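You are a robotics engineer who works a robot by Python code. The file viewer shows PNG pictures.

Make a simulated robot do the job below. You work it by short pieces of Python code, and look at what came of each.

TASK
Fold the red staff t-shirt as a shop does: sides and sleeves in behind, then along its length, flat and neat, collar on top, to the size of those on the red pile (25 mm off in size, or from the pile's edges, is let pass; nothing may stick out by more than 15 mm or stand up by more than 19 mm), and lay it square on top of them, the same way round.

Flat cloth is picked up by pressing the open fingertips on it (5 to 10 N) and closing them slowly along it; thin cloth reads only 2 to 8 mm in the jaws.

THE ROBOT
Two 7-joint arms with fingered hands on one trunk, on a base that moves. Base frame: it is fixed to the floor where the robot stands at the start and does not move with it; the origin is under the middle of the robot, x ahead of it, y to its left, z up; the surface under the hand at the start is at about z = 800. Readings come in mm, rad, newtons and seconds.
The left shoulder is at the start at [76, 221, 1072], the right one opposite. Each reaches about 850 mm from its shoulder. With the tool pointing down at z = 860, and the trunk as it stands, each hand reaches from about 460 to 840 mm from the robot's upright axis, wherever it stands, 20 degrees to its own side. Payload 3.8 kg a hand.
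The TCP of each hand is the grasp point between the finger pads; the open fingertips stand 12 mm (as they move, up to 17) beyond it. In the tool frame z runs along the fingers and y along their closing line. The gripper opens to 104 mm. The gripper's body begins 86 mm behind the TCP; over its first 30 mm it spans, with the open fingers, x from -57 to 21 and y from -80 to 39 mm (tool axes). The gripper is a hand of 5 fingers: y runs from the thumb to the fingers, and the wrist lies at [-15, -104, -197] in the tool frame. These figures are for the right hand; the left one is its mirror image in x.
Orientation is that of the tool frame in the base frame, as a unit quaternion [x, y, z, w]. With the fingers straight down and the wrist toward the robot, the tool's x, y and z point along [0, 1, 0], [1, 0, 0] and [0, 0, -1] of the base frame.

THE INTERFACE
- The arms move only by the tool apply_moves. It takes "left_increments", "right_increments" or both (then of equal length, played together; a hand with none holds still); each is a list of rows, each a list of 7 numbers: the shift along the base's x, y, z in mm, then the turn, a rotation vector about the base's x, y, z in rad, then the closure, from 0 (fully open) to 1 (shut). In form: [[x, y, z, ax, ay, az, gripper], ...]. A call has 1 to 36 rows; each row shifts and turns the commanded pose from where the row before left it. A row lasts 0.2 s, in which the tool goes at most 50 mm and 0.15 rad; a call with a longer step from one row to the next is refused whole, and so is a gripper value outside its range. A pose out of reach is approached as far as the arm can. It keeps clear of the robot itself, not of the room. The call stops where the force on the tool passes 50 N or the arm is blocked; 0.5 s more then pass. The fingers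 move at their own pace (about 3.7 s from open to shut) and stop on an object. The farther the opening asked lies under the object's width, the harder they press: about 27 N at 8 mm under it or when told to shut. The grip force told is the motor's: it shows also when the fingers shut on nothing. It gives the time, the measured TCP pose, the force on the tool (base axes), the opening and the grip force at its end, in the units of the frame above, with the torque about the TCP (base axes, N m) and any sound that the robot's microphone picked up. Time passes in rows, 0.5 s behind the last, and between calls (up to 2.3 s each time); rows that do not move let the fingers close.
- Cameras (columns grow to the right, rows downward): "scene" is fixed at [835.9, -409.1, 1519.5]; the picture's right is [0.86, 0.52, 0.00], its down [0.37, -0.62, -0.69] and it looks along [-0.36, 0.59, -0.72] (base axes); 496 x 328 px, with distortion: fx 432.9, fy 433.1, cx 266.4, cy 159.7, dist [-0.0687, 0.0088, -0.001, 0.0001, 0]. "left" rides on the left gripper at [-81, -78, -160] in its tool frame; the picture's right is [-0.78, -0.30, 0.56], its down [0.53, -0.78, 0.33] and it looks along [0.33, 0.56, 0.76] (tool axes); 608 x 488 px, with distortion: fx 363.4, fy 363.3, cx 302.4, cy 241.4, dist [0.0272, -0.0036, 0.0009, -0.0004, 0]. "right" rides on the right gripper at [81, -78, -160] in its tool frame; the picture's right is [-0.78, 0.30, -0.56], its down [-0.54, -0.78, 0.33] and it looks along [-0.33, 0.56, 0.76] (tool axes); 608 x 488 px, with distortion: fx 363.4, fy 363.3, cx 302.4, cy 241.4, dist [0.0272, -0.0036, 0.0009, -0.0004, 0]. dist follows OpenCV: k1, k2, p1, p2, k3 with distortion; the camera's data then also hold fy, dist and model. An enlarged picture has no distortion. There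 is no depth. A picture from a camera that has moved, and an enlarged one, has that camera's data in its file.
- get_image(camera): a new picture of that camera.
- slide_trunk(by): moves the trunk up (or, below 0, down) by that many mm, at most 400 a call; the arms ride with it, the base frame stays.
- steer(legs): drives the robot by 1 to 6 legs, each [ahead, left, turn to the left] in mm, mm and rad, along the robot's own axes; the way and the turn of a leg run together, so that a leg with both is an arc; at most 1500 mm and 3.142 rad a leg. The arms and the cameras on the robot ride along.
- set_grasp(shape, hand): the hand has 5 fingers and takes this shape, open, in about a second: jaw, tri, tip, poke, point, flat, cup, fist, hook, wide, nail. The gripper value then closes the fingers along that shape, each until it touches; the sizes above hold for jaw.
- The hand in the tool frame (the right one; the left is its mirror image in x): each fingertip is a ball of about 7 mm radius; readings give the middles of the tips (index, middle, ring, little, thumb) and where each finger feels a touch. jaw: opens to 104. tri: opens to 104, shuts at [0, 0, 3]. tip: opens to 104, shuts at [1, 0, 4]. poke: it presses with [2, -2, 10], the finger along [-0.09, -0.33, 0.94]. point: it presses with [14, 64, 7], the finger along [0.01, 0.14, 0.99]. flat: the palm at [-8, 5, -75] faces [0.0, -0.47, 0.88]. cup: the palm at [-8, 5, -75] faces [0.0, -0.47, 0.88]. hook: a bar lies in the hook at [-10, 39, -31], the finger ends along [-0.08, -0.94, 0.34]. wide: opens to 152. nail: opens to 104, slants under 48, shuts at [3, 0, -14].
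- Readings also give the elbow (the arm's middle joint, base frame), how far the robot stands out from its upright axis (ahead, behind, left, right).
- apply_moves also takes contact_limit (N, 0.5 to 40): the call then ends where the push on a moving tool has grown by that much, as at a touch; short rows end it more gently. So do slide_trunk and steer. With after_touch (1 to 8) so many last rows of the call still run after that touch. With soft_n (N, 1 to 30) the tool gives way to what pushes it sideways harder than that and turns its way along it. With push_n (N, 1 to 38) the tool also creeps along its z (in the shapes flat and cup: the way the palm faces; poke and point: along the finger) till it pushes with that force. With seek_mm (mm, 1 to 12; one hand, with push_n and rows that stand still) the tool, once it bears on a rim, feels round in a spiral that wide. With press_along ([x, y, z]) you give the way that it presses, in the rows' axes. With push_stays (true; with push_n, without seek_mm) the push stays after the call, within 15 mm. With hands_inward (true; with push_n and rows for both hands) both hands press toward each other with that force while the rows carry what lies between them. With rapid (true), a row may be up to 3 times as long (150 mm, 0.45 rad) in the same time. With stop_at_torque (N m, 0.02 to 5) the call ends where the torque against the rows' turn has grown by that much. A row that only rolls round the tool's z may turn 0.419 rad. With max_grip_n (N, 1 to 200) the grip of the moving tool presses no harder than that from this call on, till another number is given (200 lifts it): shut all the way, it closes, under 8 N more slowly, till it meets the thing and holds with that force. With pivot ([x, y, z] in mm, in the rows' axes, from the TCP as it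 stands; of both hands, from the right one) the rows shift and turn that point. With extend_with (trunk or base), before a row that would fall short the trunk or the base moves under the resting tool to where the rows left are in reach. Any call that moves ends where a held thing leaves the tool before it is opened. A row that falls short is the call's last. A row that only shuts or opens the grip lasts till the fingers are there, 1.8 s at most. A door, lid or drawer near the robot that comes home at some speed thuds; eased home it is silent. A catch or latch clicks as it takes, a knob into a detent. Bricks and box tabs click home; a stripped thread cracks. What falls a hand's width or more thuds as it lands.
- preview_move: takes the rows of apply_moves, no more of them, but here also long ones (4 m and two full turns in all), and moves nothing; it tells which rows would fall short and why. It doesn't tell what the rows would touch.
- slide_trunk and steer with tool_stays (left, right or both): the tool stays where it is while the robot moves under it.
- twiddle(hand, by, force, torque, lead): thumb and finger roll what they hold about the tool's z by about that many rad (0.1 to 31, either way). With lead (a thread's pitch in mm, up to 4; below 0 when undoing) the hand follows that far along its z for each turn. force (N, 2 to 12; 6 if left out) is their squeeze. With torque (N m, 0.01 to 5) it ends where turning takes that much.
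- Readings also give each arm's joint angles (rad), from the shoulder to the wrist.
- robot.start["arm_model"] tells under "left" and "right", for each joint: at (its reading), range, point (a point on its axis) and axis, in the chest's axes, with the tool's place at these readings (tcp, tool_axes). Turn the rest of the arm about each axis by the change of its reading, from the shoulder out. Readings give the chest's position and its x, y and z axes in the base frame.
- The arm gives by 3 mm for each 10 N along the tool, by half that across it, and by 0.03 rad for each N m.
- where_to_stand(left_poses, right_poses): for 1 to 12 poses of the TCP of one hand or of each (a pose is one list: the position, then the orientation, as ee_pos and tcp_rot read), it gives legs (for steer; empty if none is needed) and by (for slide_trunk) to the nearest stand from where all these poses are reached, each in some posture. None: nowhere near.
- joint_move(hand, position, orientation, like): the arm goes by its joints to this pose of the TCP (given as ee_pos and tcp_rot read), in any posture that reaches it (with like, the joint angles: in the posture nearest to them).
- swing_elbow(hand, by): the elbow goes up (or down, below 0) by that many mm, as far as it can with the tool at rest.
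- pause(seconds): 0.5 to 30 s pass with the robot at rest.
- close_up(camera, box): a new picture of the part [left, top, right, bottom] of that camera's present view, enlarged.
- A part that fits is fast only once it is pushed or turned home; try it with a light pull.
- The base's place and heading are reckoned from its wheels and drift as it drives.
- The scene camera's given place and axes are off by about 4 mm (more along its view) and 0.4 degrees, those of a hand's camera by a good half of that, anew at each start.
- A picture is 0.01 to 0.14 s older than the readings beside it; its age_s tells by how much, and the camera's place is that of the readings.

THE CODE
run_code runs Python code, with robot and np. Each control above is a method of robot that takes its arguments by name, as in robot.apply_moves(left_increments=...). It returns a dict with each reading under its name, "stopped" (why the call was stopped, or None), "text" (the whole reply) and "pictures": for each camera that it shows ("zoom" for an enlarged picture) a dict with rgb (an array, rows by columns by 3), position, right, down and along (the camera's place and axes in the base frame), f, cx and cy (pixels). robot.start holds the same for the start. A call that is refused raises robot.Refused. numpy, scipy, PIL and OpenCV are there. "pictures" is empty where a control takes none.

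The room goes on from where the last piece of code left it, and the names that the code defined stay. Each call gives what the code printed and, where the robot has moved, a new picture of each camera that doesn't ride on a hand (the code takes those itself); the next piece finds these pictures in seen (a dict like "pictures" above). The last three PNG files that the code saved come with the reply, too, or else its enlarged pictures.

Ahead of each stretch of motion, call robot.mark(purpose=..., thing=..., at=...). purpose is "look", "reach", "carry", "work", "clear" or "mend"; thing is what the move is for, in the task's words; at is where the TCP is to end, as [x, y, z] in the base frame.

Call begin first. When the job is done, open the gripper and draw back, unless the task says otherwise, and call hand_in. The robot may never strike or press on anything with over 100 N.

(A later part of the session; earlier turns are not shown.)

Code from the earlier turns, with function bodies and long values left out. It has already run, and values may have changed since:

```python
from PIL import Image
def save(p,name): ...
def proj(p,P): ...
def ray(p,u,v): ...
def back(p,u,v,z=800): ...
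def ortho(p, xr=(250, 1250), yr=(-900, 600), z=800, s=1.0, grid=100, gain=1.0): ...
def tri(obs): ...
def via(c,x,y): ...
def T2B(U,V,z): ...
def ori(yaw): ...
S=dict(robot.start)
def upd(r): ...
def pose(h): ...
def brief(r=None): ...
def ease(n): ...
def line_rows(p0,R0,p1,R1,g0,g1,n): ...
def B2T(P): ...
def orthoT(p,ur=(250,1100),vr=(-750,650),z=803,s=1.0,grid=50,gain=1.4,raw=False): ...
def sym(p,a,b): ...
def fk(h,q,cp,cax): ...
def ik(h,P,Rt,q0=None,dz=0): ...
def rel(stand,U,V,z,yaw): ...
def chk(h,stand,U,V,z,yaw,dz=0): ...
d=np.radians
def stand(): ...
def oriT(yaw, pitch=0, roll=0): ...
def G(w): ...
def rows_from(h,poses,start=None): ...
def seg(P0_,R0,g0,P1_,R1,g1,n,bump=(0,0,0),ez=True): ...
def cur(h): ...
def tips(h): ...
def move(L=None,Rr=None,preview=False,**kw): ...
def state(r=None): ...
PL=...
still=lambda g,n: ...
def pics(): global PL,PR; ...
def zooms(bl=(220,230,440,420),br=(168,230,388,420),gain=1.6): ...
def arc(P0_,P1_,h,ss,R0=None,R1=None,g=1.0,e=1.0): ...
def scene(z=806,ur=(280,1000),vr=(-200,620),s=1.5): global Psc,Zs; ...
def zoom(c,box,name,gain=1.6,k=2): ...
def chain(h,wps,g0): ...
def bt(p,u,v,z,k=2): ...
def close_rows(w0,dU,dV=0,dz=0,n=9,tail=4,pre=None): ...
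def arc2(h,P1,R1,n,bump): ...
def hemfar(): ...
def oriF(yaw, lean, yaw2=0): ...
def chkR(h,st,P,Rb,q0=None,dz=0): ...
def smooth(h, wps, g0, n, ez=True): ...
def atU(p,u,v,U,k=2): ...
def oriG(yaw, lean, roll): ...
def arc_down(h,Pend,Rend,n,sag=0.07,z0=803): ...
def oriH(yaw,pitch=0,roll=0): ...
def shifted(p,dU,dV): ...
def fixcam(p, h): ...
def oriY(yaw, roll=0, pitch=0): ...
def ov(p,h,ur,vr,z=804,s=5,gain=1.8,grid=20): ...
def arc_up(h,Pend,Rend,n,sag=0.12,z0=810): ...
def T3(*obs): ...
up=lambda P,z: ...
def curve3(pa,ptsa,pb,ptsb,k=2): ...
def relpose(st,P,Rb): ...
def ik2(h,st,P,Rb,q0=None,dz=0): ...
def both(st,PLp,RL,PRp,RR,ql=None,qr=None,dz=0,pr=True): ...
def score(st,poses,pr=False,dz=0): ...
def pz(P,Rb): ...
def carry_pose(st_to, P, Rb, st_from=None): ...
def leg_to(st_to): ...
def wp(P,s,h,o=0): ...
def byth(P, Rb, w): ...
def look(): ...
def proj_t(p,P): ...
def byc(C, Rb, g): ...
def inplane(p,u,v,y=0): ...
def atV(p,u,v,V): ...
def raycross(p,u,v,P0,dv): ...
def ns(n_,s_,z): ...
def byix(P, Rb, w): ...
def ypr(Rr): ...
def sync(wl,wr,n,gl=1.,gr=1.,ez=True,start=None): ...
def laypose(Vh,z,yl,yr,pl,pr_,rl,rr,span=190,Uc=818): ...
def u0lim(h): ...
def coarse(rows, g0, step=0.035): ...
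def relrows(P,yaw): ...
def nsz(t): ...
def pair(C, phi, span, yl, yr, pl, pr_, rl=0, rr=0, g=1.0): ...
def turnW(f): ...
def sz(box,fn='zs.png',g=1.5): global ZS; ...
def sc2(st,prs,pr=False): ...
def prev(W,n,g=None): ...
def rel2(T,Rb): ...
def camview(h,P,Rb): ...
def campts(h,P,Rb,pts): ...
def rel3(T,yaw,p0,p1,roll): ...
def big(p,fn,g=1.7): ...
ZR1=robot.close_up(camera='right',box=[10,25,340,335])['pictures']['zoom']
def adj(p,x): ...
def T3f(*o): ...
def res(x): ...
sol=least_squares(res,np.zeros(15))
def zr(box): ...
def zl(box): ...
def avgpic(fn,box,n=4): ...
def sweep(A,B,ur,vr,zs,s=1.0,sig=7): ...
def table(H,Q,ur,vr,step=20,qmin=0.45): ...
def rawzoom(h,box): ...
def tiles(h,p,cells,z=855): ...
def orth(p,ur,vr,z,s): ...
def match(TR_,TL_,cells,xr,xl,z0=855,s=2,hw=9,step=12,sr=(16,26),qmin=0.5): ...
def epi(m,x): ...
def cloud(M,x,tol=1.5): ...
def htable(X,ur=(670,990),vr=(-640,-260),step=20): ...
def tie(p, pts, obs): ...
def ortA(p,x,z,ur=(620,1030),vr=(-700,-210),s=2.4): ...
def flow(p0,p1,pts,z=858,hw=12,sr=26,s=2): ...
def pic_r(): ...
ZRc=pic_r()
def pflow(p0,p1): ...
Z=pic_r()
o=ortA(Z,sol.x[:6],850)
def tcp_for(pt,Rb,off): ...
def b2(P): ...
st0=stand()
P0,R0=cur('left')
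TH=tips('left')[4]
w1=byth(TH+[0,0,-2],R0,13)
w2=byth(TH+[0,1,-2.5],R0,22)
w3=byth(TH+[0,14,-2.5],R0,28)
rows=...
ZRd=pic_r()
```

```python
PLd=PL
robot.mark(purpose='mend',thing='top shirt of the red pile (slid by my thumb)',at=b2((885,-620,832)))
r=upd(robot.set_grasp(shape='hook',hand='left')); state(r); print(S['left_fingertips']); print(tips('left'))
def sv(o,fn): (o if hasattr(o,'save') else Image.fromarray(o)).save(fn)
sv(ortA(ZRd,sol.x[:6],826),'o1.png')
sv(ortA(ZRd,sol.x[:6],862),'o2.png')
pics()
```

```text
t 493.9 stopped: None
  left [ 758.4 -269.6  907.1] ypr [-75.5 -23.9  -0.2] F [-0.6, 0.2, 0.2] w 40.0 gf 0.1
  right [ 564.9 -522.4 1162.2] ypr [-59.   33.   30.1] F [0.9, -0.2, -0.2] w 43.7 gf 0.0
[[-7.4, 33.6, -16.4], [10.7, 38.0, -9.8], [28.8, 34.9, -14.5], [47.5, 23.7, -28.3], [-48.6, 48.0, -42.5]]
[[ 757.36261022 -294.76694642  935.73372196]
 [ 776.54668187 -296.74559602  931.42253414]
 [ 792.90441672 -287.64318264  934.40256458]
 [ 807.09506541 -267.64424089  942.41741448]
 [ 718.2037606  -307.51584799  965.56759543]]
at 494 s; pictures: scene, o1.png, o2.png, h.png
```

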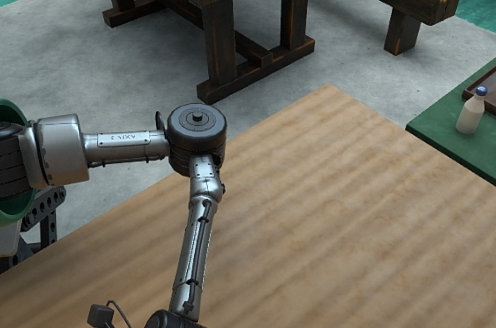

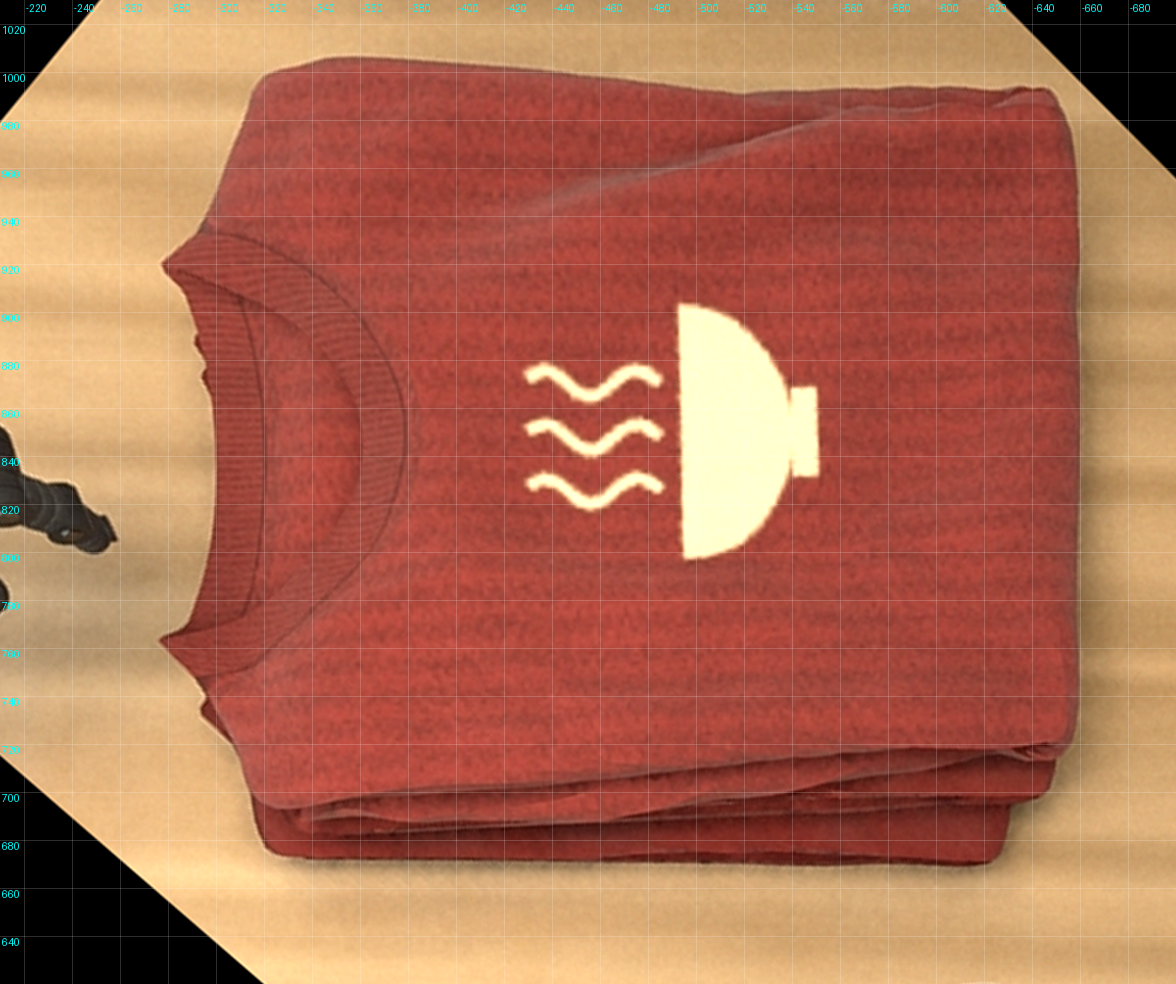

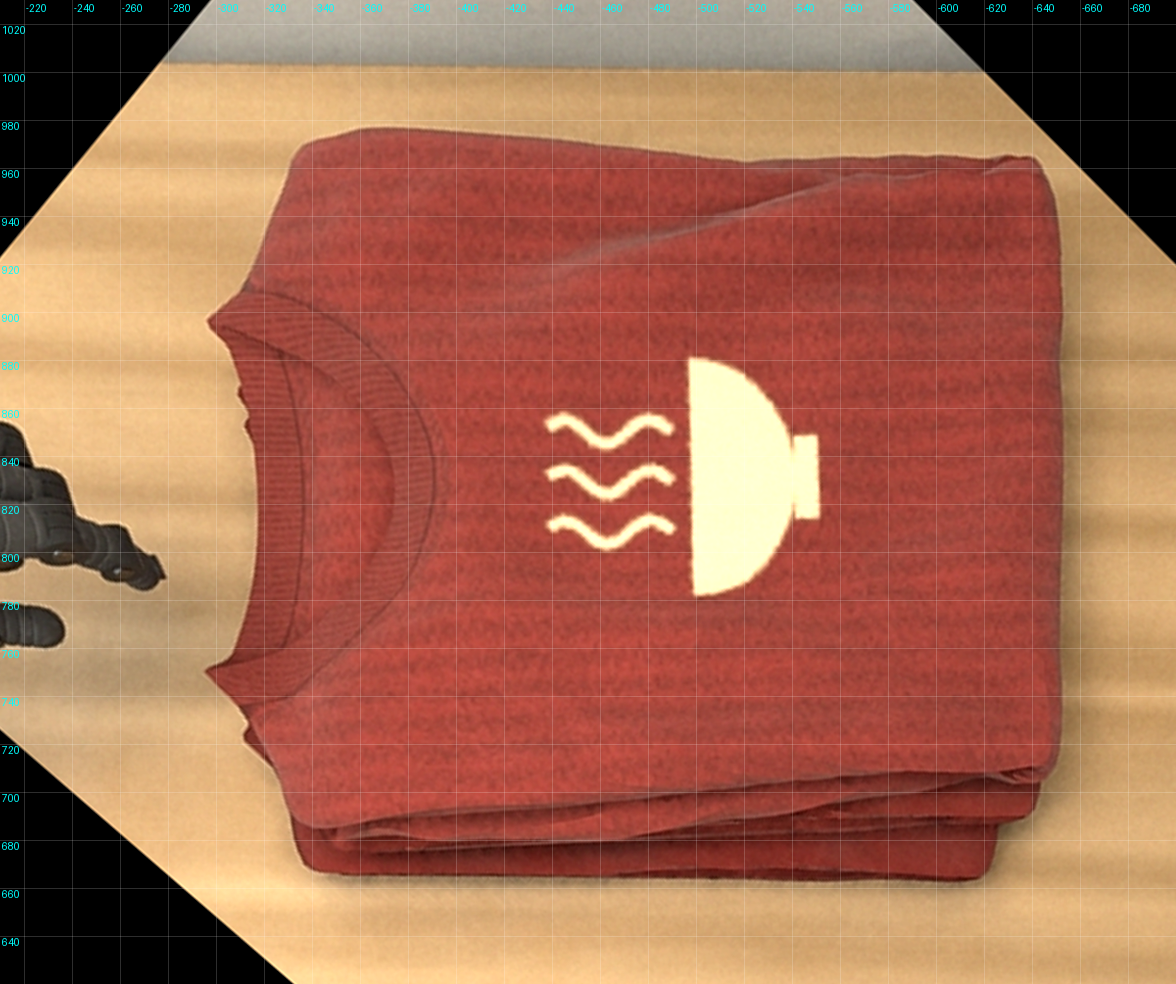

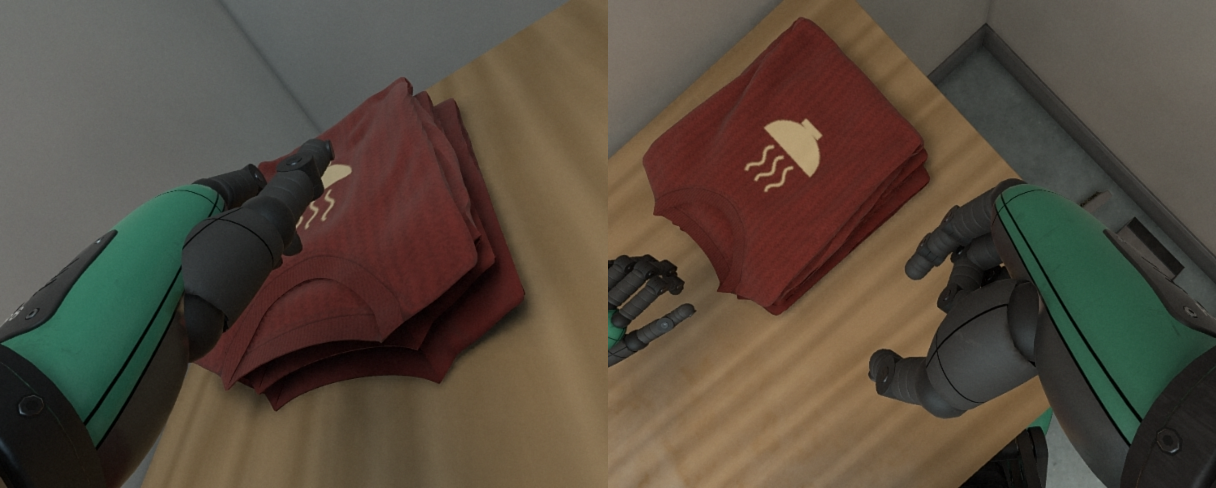

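```python
FT=np.array(S['left_fingertips'],float)
def hk(pt,Rb): return np.array(pt,float)-B2T(Rb.apply(FT[3]))
for yaw,pitch,roll in [(-70,5,-18),(-60,5,-18),(-50,5,-18),(-60,10,-15),(-50,10,-15),(-55,8,-16)]:
    Rb=oriH(yaw,pitch,roll); P=hk((884,-664,826),Rb)
    pts=np.array([P+B2T(Rb.apply(f)) for f in list(FT)+[[8,5,-75],[40,5,-75],[40,-30,-94],[15,-104,-197]]])
    s=ik2('left',stand(),P,Rb); s2=ik2('left',stand(),P+[0,0,70],Rb)
    print(yaw,pitch,roll,np.round(P),'e %.1f m %.2f j%d | up e %.1f m %.2f'%(s['e'],s['m'],s['j'],s2['e'],s2['m']))
    print(np.round(pts).astype(int).tolist())
    print(move([(P+[0,0,70],Rb,0.),(P,Rb,0.)],preview=True)[:300])
```

```text
-70 5 -18 [ 826. -661.  812.] e 8.4 m 0.16 j4 | up e 4.4 m 0.16
[[835, -692, 832], [851, -692, 821], [867, -683, 820], [884, -664, 826], [809, -713, 871], [854, -650, 881], [883, -640, 871], [876, -604, 886], [855, -523, 985]]
left hand would fall short: row 1, 2 (row 1: the arm is stretched; short by 5.0 mm and 0.0 rad; the last pose is in reach with the trunk moved by -150.0 mm; with extend_with the robot looks for a place from which the rows are in reach)
left fingertips at the last pose, as now bent (base frame): [[58
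-60 5 -18 [ 826. -671.  812.] e 0.1 m 0.34 j4 | up e 0.0 m 0.49
[[840, -700, 832], [856, -697, 821], [871, -685, 820], [884, -664, 826], [819, -725, 871], [852, -655, 881], [879, -641, 871], [866, -606, 886], [831, -530, 985]]
every row is in reach
-50 5 -18 [ 828. -681.  812.] e 0.0 m 0.56 j4 | up e 0.0 m 0.61
[[847, -707, 832], [862, -701, 821], [875, -687, 820], [884, -664, 826], [830, -736, 871], [851, -661, 881], [875, -642, 871], [856, -610, 886], [809, -542, 985]]
every row is in reach
-60 10 -15 [ 828. -673.  807.] e 0.0 m 0.62 j4 | up e 0.0 m 0.66
[[840, -700, 830], [857, -698, 820], [872, -686, 820], [884, -664, 826], [815, -723, 868], [847, -653, 877], [875, -639, 869], [860, -603, 881], [817, -523, 973]]
every row is in reach
-50 10 -15 [ 830. -682.  807.] e 0.0 m 0.65 j2 | up e 0.0 m 0.67
[[847, -707, 830], [863, -702, 820], [875, -687, 820], [884, -664, 826], [827, -735, 868], [846, -659, 877], [871, -641, 869], [850, -609, 881], [793, -537, 973]]
every row is in reach
-55 8 -16 [ 828. -677.  809.] e 0.0 m 0.61 j2 | up e 0.0 m 0.64
[[843, -704, 831], [860, -700, 820], [873, -687, 820], [884, -664, 826], [822, -730, 869], [848, -657, 879], [874, -640, 870], [857, -607, 883], [810, -532, 978]]
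every row is in reach
at 494 s; pictures: scene
```

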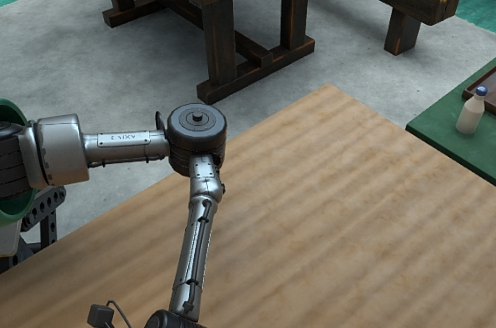

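```python
RH=oriH(-57,4,-18); PH=hk((884,-665,826),RH)
robot.mark(purpose='mend',thing='top shirt of the red pile (slid by my thumb)',at=b2(PH+[0,0,45]))
rows=smooth('left',[((785,-420,935),oriH(-68,17,-6),0.),((818,-630,915),oriH(-59,7,-15),0.),(PH+[0,-2,52],RH,0.)],0.,16)
print(move(rows,preview=True))
r=move(rows)
print(tips('left'))
Z=pic_r(); big(Z,'z.png'); pics(); big(PL,'l.png')
```

```text
every row is in reach
t 497.6 stopped: None
  left [ 826.4 -677.6  864. ] ypr [-57.3  -4.1 -18. ] F [-0.6, 0.3, 0.1] w 40.0 gf 0.0
  right [ 565.  -522.8 1162.2] ypr [-59.   33.   30.1] F [0.9, 0.0, -0.1] w 43.7 gf 0.0
[[ 842.19428127 -705.74991082  884.25122181]
 [ 857.12105191 -701.0100272   872.14275281]
 [ 870.23610927 -685.61393087  871.43177589]
 [ 882.63400642 -664.90920311  879.64739483]
 [ 822.4291245  -732.22768649  922.34591926]]
at 498 s; pictures: scene, z.png, h.png, l.png
```

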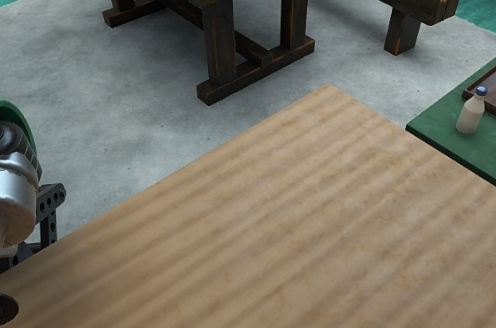

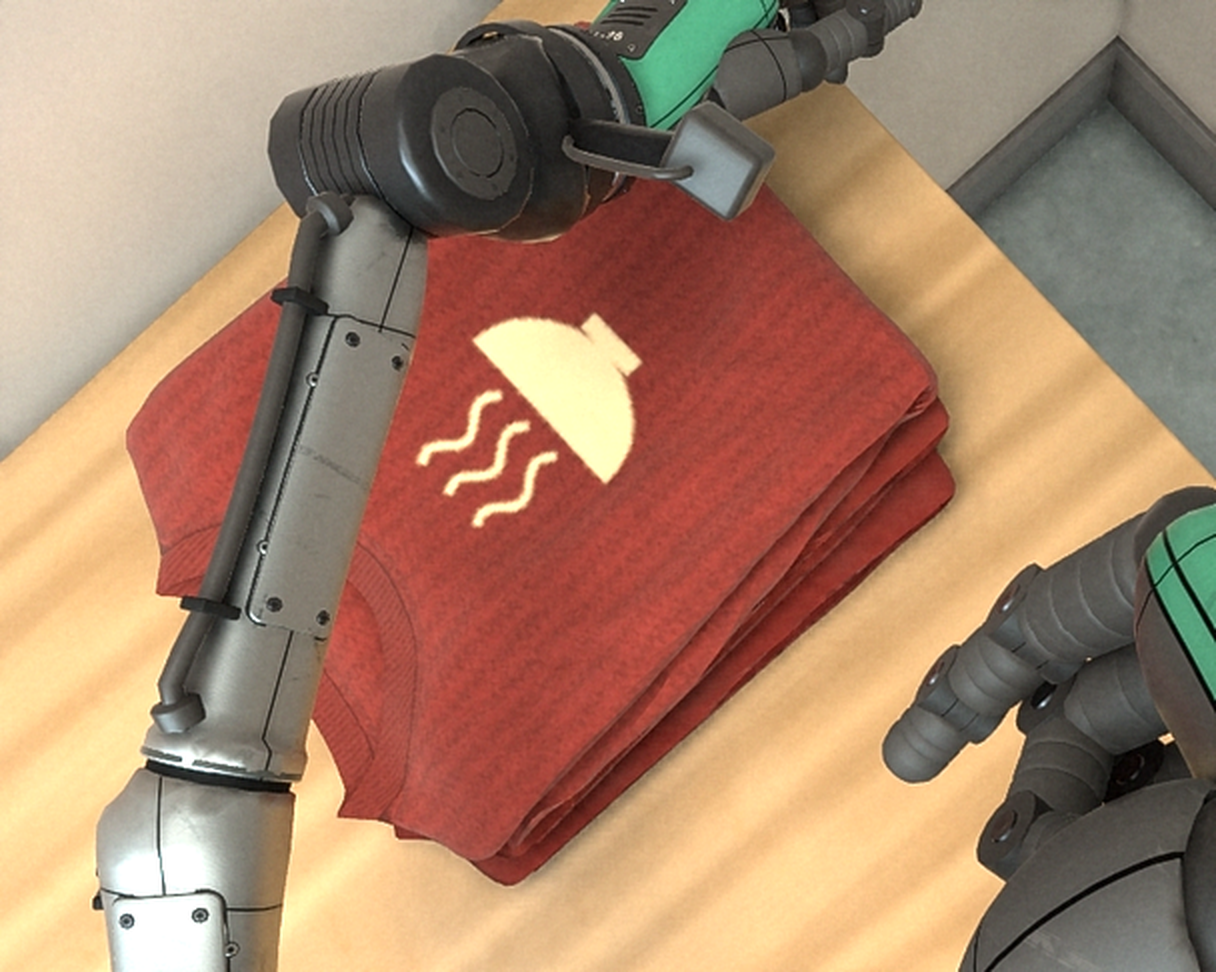

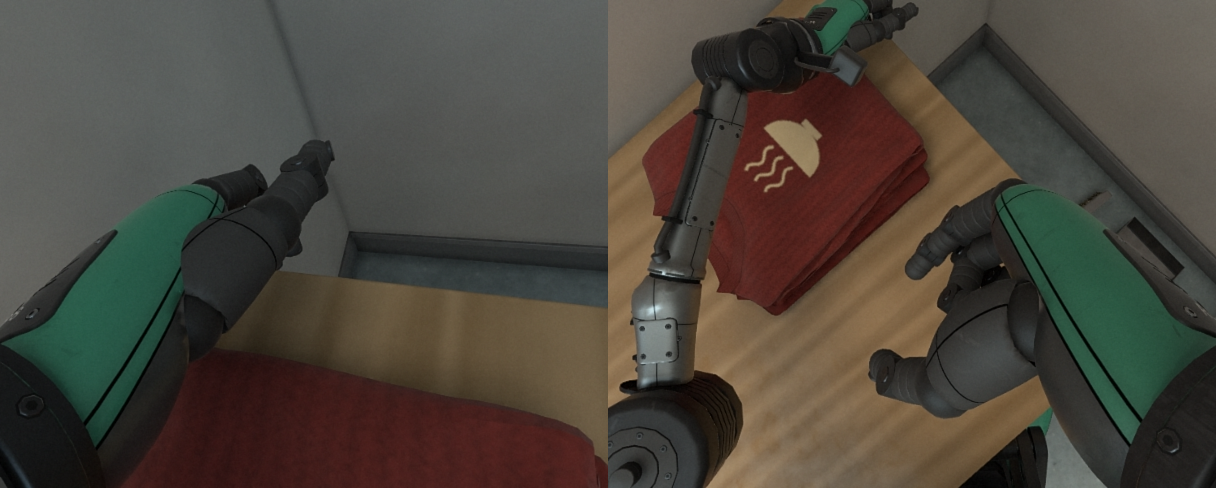

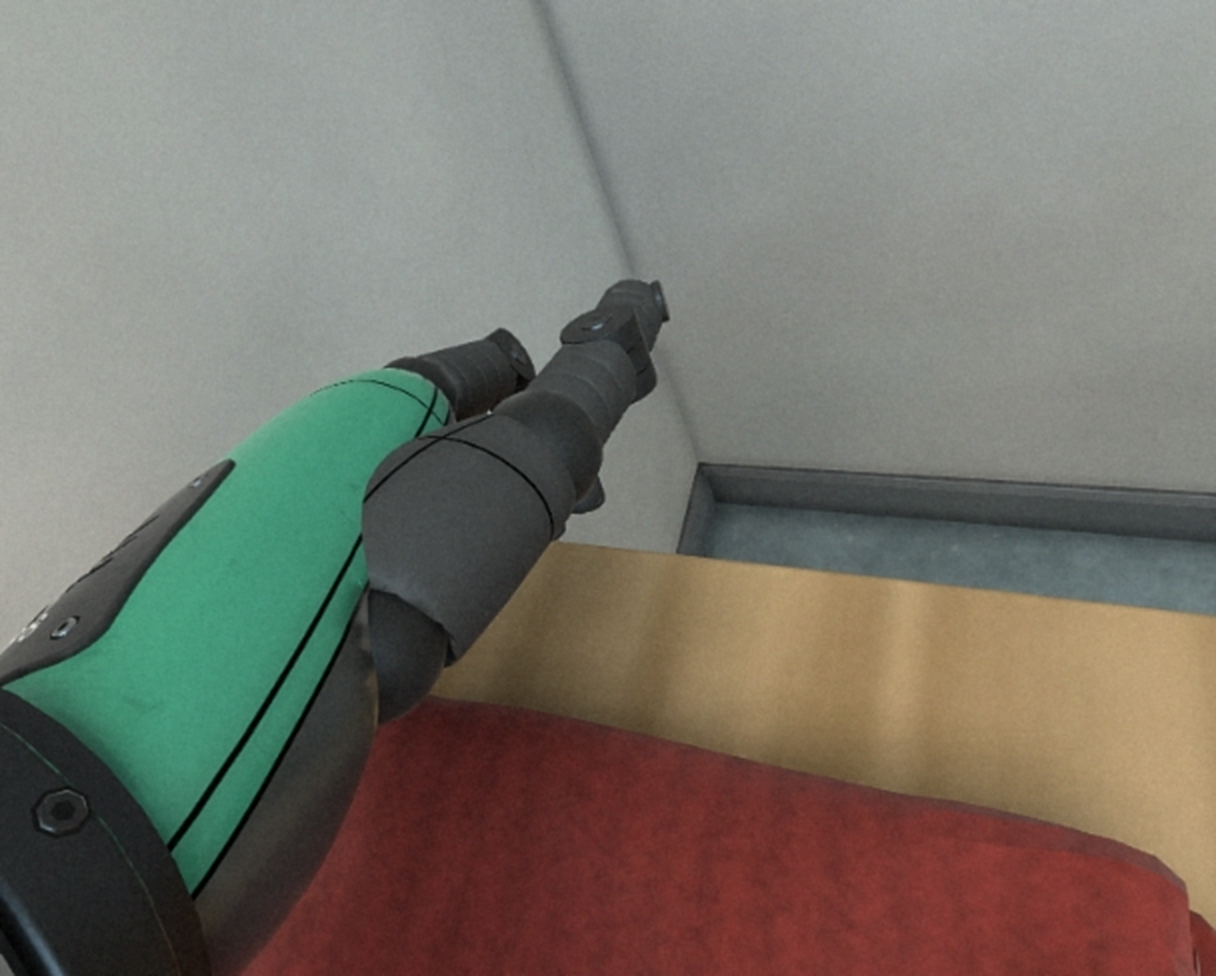

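```python
robot.mark(purpose='mend',thing='top shirt of the red pile (slid by my thumb)',at=b2(hk((880,-646,826),RH)))
rows=[(hk(p,RH),RH,0.) for p in [(884,-667,868),(884,-667,855),(884,-667,842),(884,-666,832),(883,-662,827),(882,-656,826),(881,-651,826),(880,-647,826)]]
r=move(rows,contact_limit=2.0)
print(tips('left')); print(r.get('left_touch'))
Z=pic_r(); big(Z,'z.png'); pics(); big(PL,'l.png')
```

```text
t 500.9 stopped: stopped in row 8 (left hand): the force on the tool changed by as much as was asked; the commanded pose now lies on the row's line, as far along as the tool got
  left [ 824.3 -665.4  812.1] ypr [-56.9  -4.1 -18. ] F [-0.5, 0.5, 0.2] w 40.0 gf 0.0
  right [ 565.  -522.7 1162.1] ypr [-59.   33.   30.1] F [0.6, -0.1, 0.0] w 43.7 gf 0.0
[[ 840.22005984 -693.45658565  832.32054405]
 [ 855.11157335 -688.61997347  820.20691504]
 [ 868.13557908 -673.14659465  819.49993365]
 [ 879.97243989 -654.25687995  828.69544367]
 [ 820.6332629  -720.07877565  870.40671458]]
None
at 501 s; pictures: scene, z.png, h.png, l.png
```

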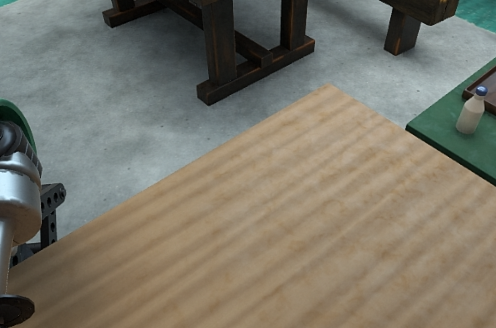

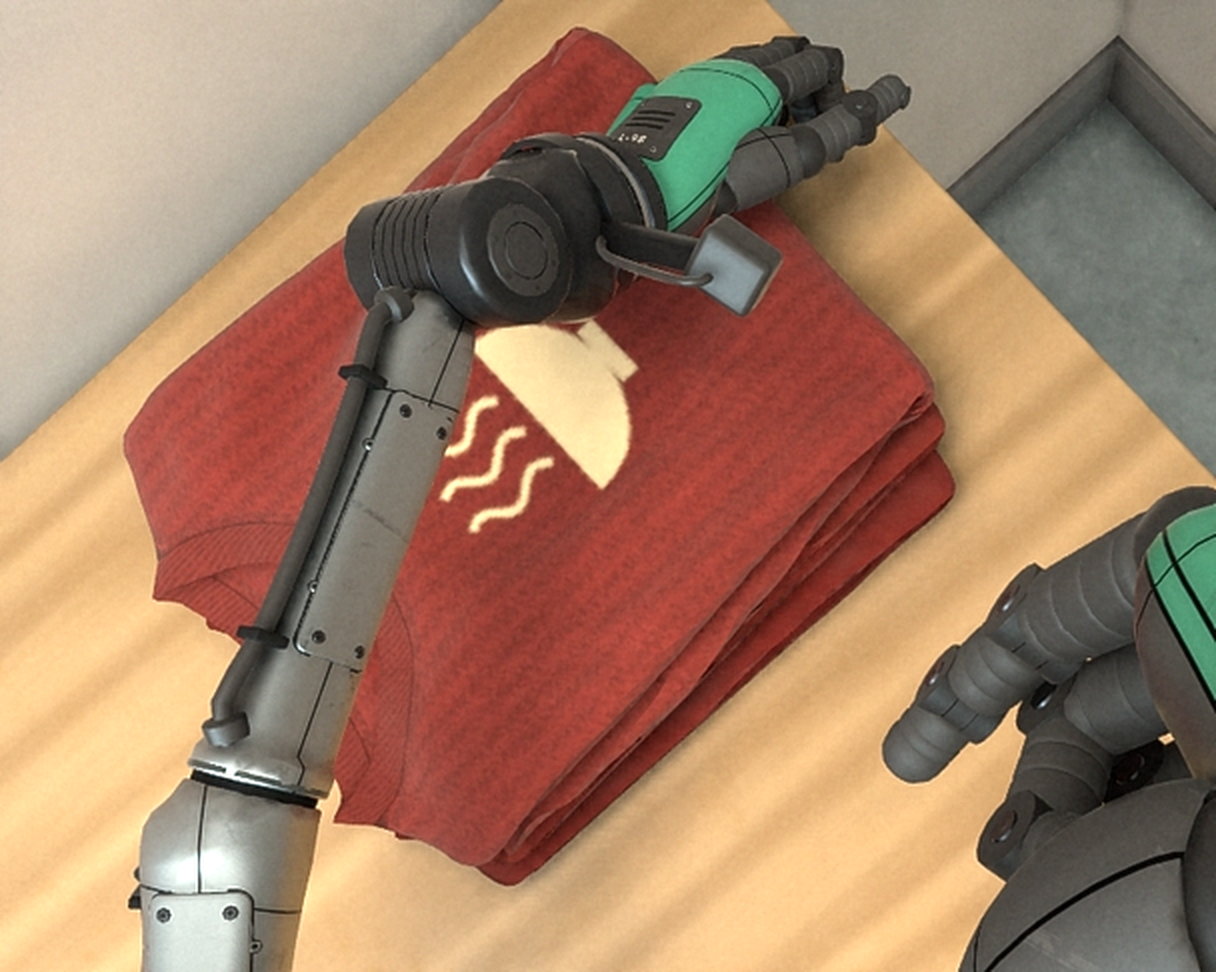

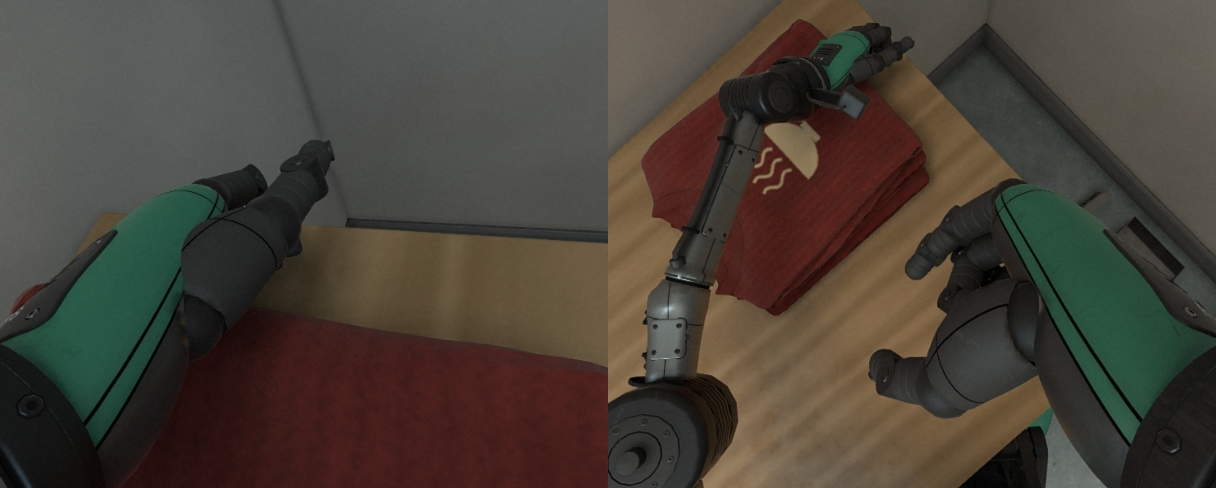

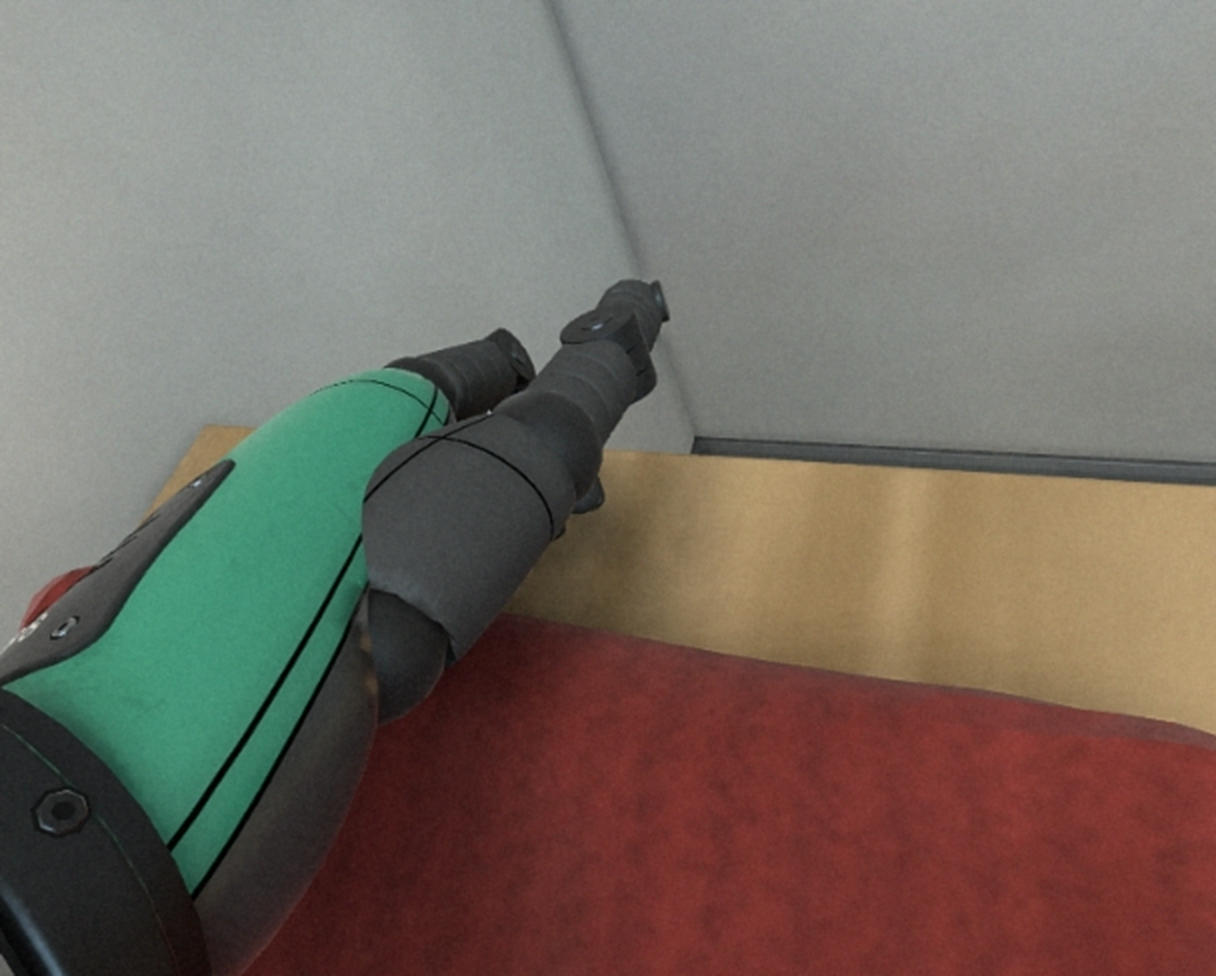

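```python
ZRe=Z
P0,_=cur('left'); 
robot.mark(purpose='mend',thing='top shirt of the red pile (slid by my thumb)',at=b2(P0+[-10,19,-1]))
rows=[(P0+np.array([-10,19,0])*s+[0,0,-1.],RH,0.) for s in np.linspace(0,1,9)[1:]]
r=move(rows,contact_limit=7.0)
print(tips('left')); print(r.get('left_touch'))
ZRf=pic_r(); big(ZRf,'z.png'); sv(ortA(ZRf,sol.x[:6],826),'o1.png')
```

```text
t 502.9 stopped: None
  left [ 814.2 -646.9  811. ] ypr [-57.3  -3.8 -17.9] F [-0.4, -2.3, 1.7] w 40.0 gf 0.0
  right [ 564.8 -522.9 1162.1] ypr [-59.   33.   30.1] F [0.6, 0.0, 0.0] w 43.7 gf 0.0
  | left_touch: [-, -, -, [49.5, 17.5, -29.1], -]
[[ 829.9947688  -675.2256446   831.06017451]
 [ 844.89580462 -670.43400885  818.9403825 ]
 [ 858.02301796 -655.04603412  818.27969841]
 [ 870.85080813 -634.66943716  827.49393173]
 [ 810.29999407 -701.89036695  869.06081174]]
[None, None, None, [49.5, 17.5, -29.1], None]
at 503 s; pictures: scene, z.png, o1.png
```

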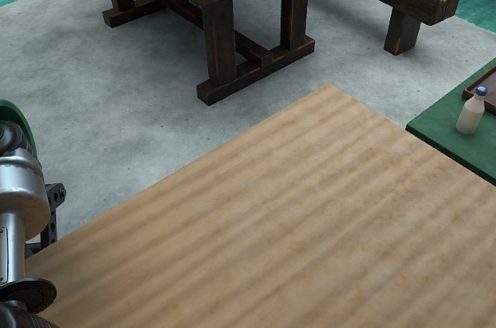

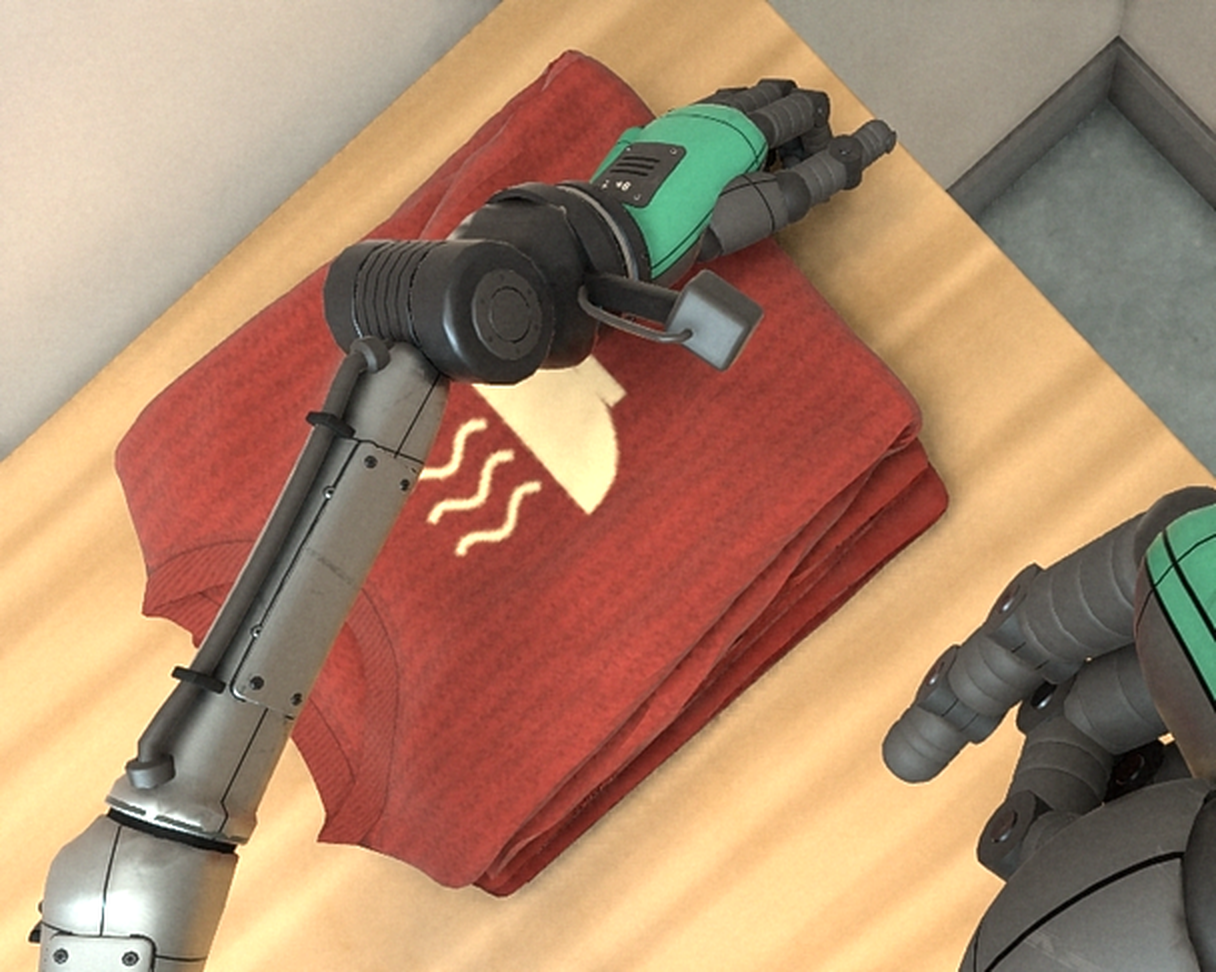

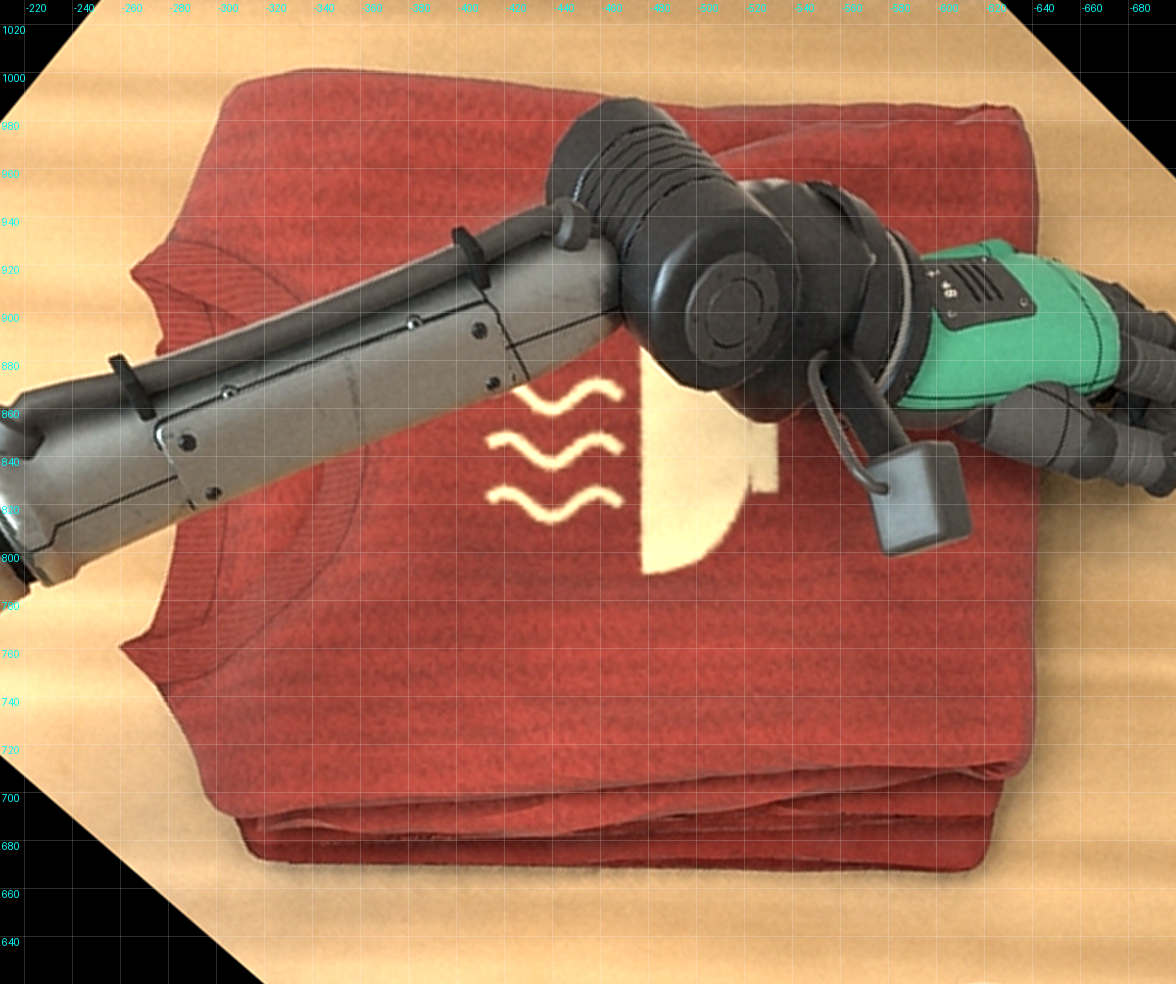

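```python
ims=[ortA(p,sol.x[:6],826,ur=(650,760),vr=(-680,-230),s=2.7) for p in (ZR1,ZRd,ZRf)]
ims=[np.array(i) for i in ims]
Image.fromarray(np.vstack(ims)).save('o1.png')
for nm,p in (('ZR1',ZR1),('ZRd',ZRd),('ZRf',ZRf)): print(nm,np.round(B2T(p['position']),1))
```

```text
ZR1 [ 572.3 -556.  1354.5]
ZRd [ 572.1 -555.9 1354.5]
ZRf [ 572.  -556.5 1354.4]
at 503 s; pictures: o1.png
```

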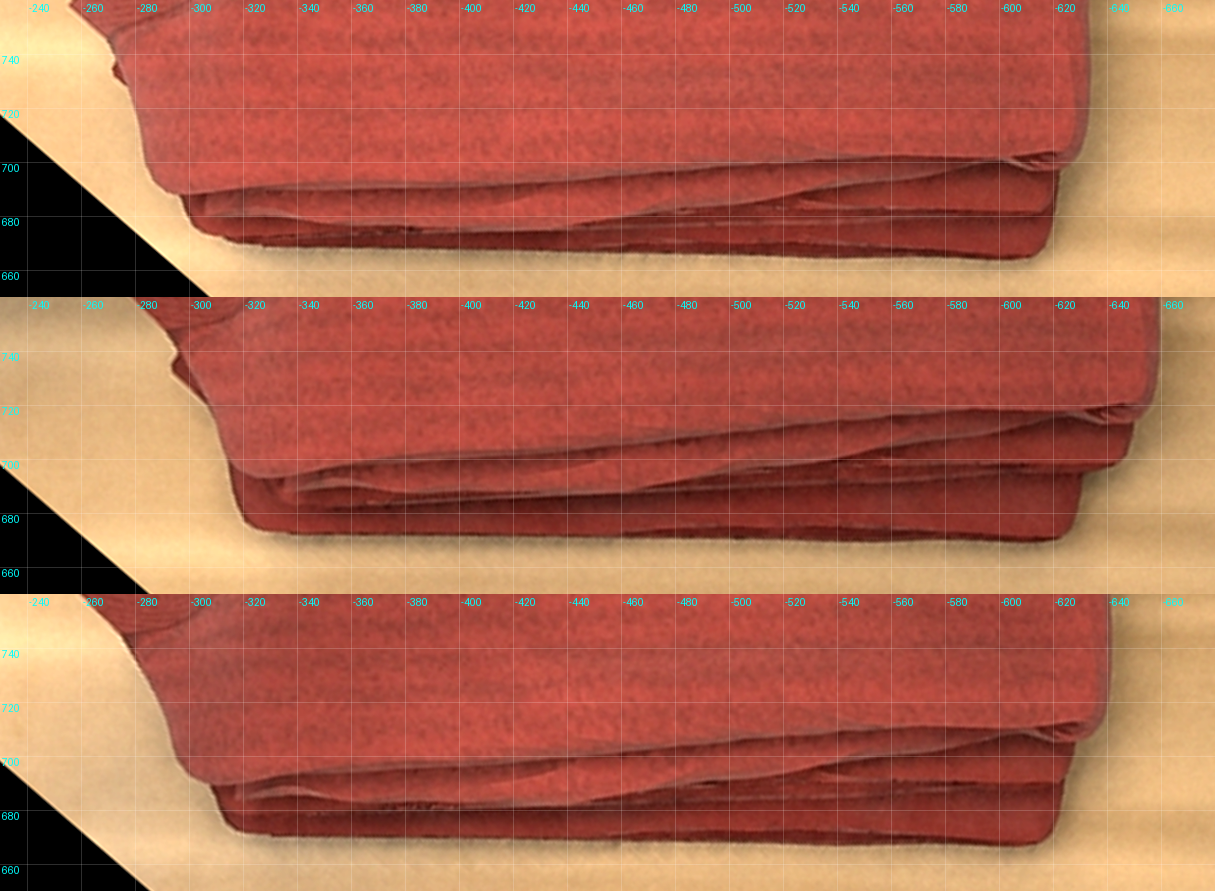

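```python
P0,_=cur('left'); 
robot.mark(purpose='mend',thing='top shirt of the red pile (slid by my thumb)',at=b2(P0+[-11,9,0]))
rows=[(P0+np.array([-11,9,0])*s,RH,0.) for s in np.linspace(0,1,6)[1:]]
r=move(rows,contact_limit=7.0)
print(tips('left')); print(r.get('left_touch'))
ZRg=pic_r(); big(ZRg,'z.png')
ims=[np.array(ortA(p,sol.x[:6],826,ur=(650,760),vr=(-680,-230),s=2.7)) for p in (ZR1,ZRf,ZRg)]
Image.fromarray(np.vstack(ims)).save('o1.png')
```

```text
t 504.3 stopped: None
  left [ 803.2 -637.7  811.6] ypr [-57.   -3.9 -17.8] F [-0.1, -1.8, 1.1] w 40.0 gf 0.0
  right [ 565.  -522.9 1162. ] ypr [-59.   33.   30.1] F [0.7, -0.2, -0.3] w 43.7 gf 0.0
  | left_touch: [-, -, -, [48.6, 18.0, -28.2], -]
[[ 819.06965761 -665.90822816  831.69835803]
 [ 833.96508772 -661.02548438  819.60807369]
 [ 846.99672604 -645.55549516  818.97102097]
 [ 858.42979048 -625.83559372  827.61743783]
 [ 799.46497818 -692.68863832  869.66421342]]
[None, None, None, [48.6, 18.0, -28.2], None]
at 504 s; pictures: scene, z.png, o1.png
```

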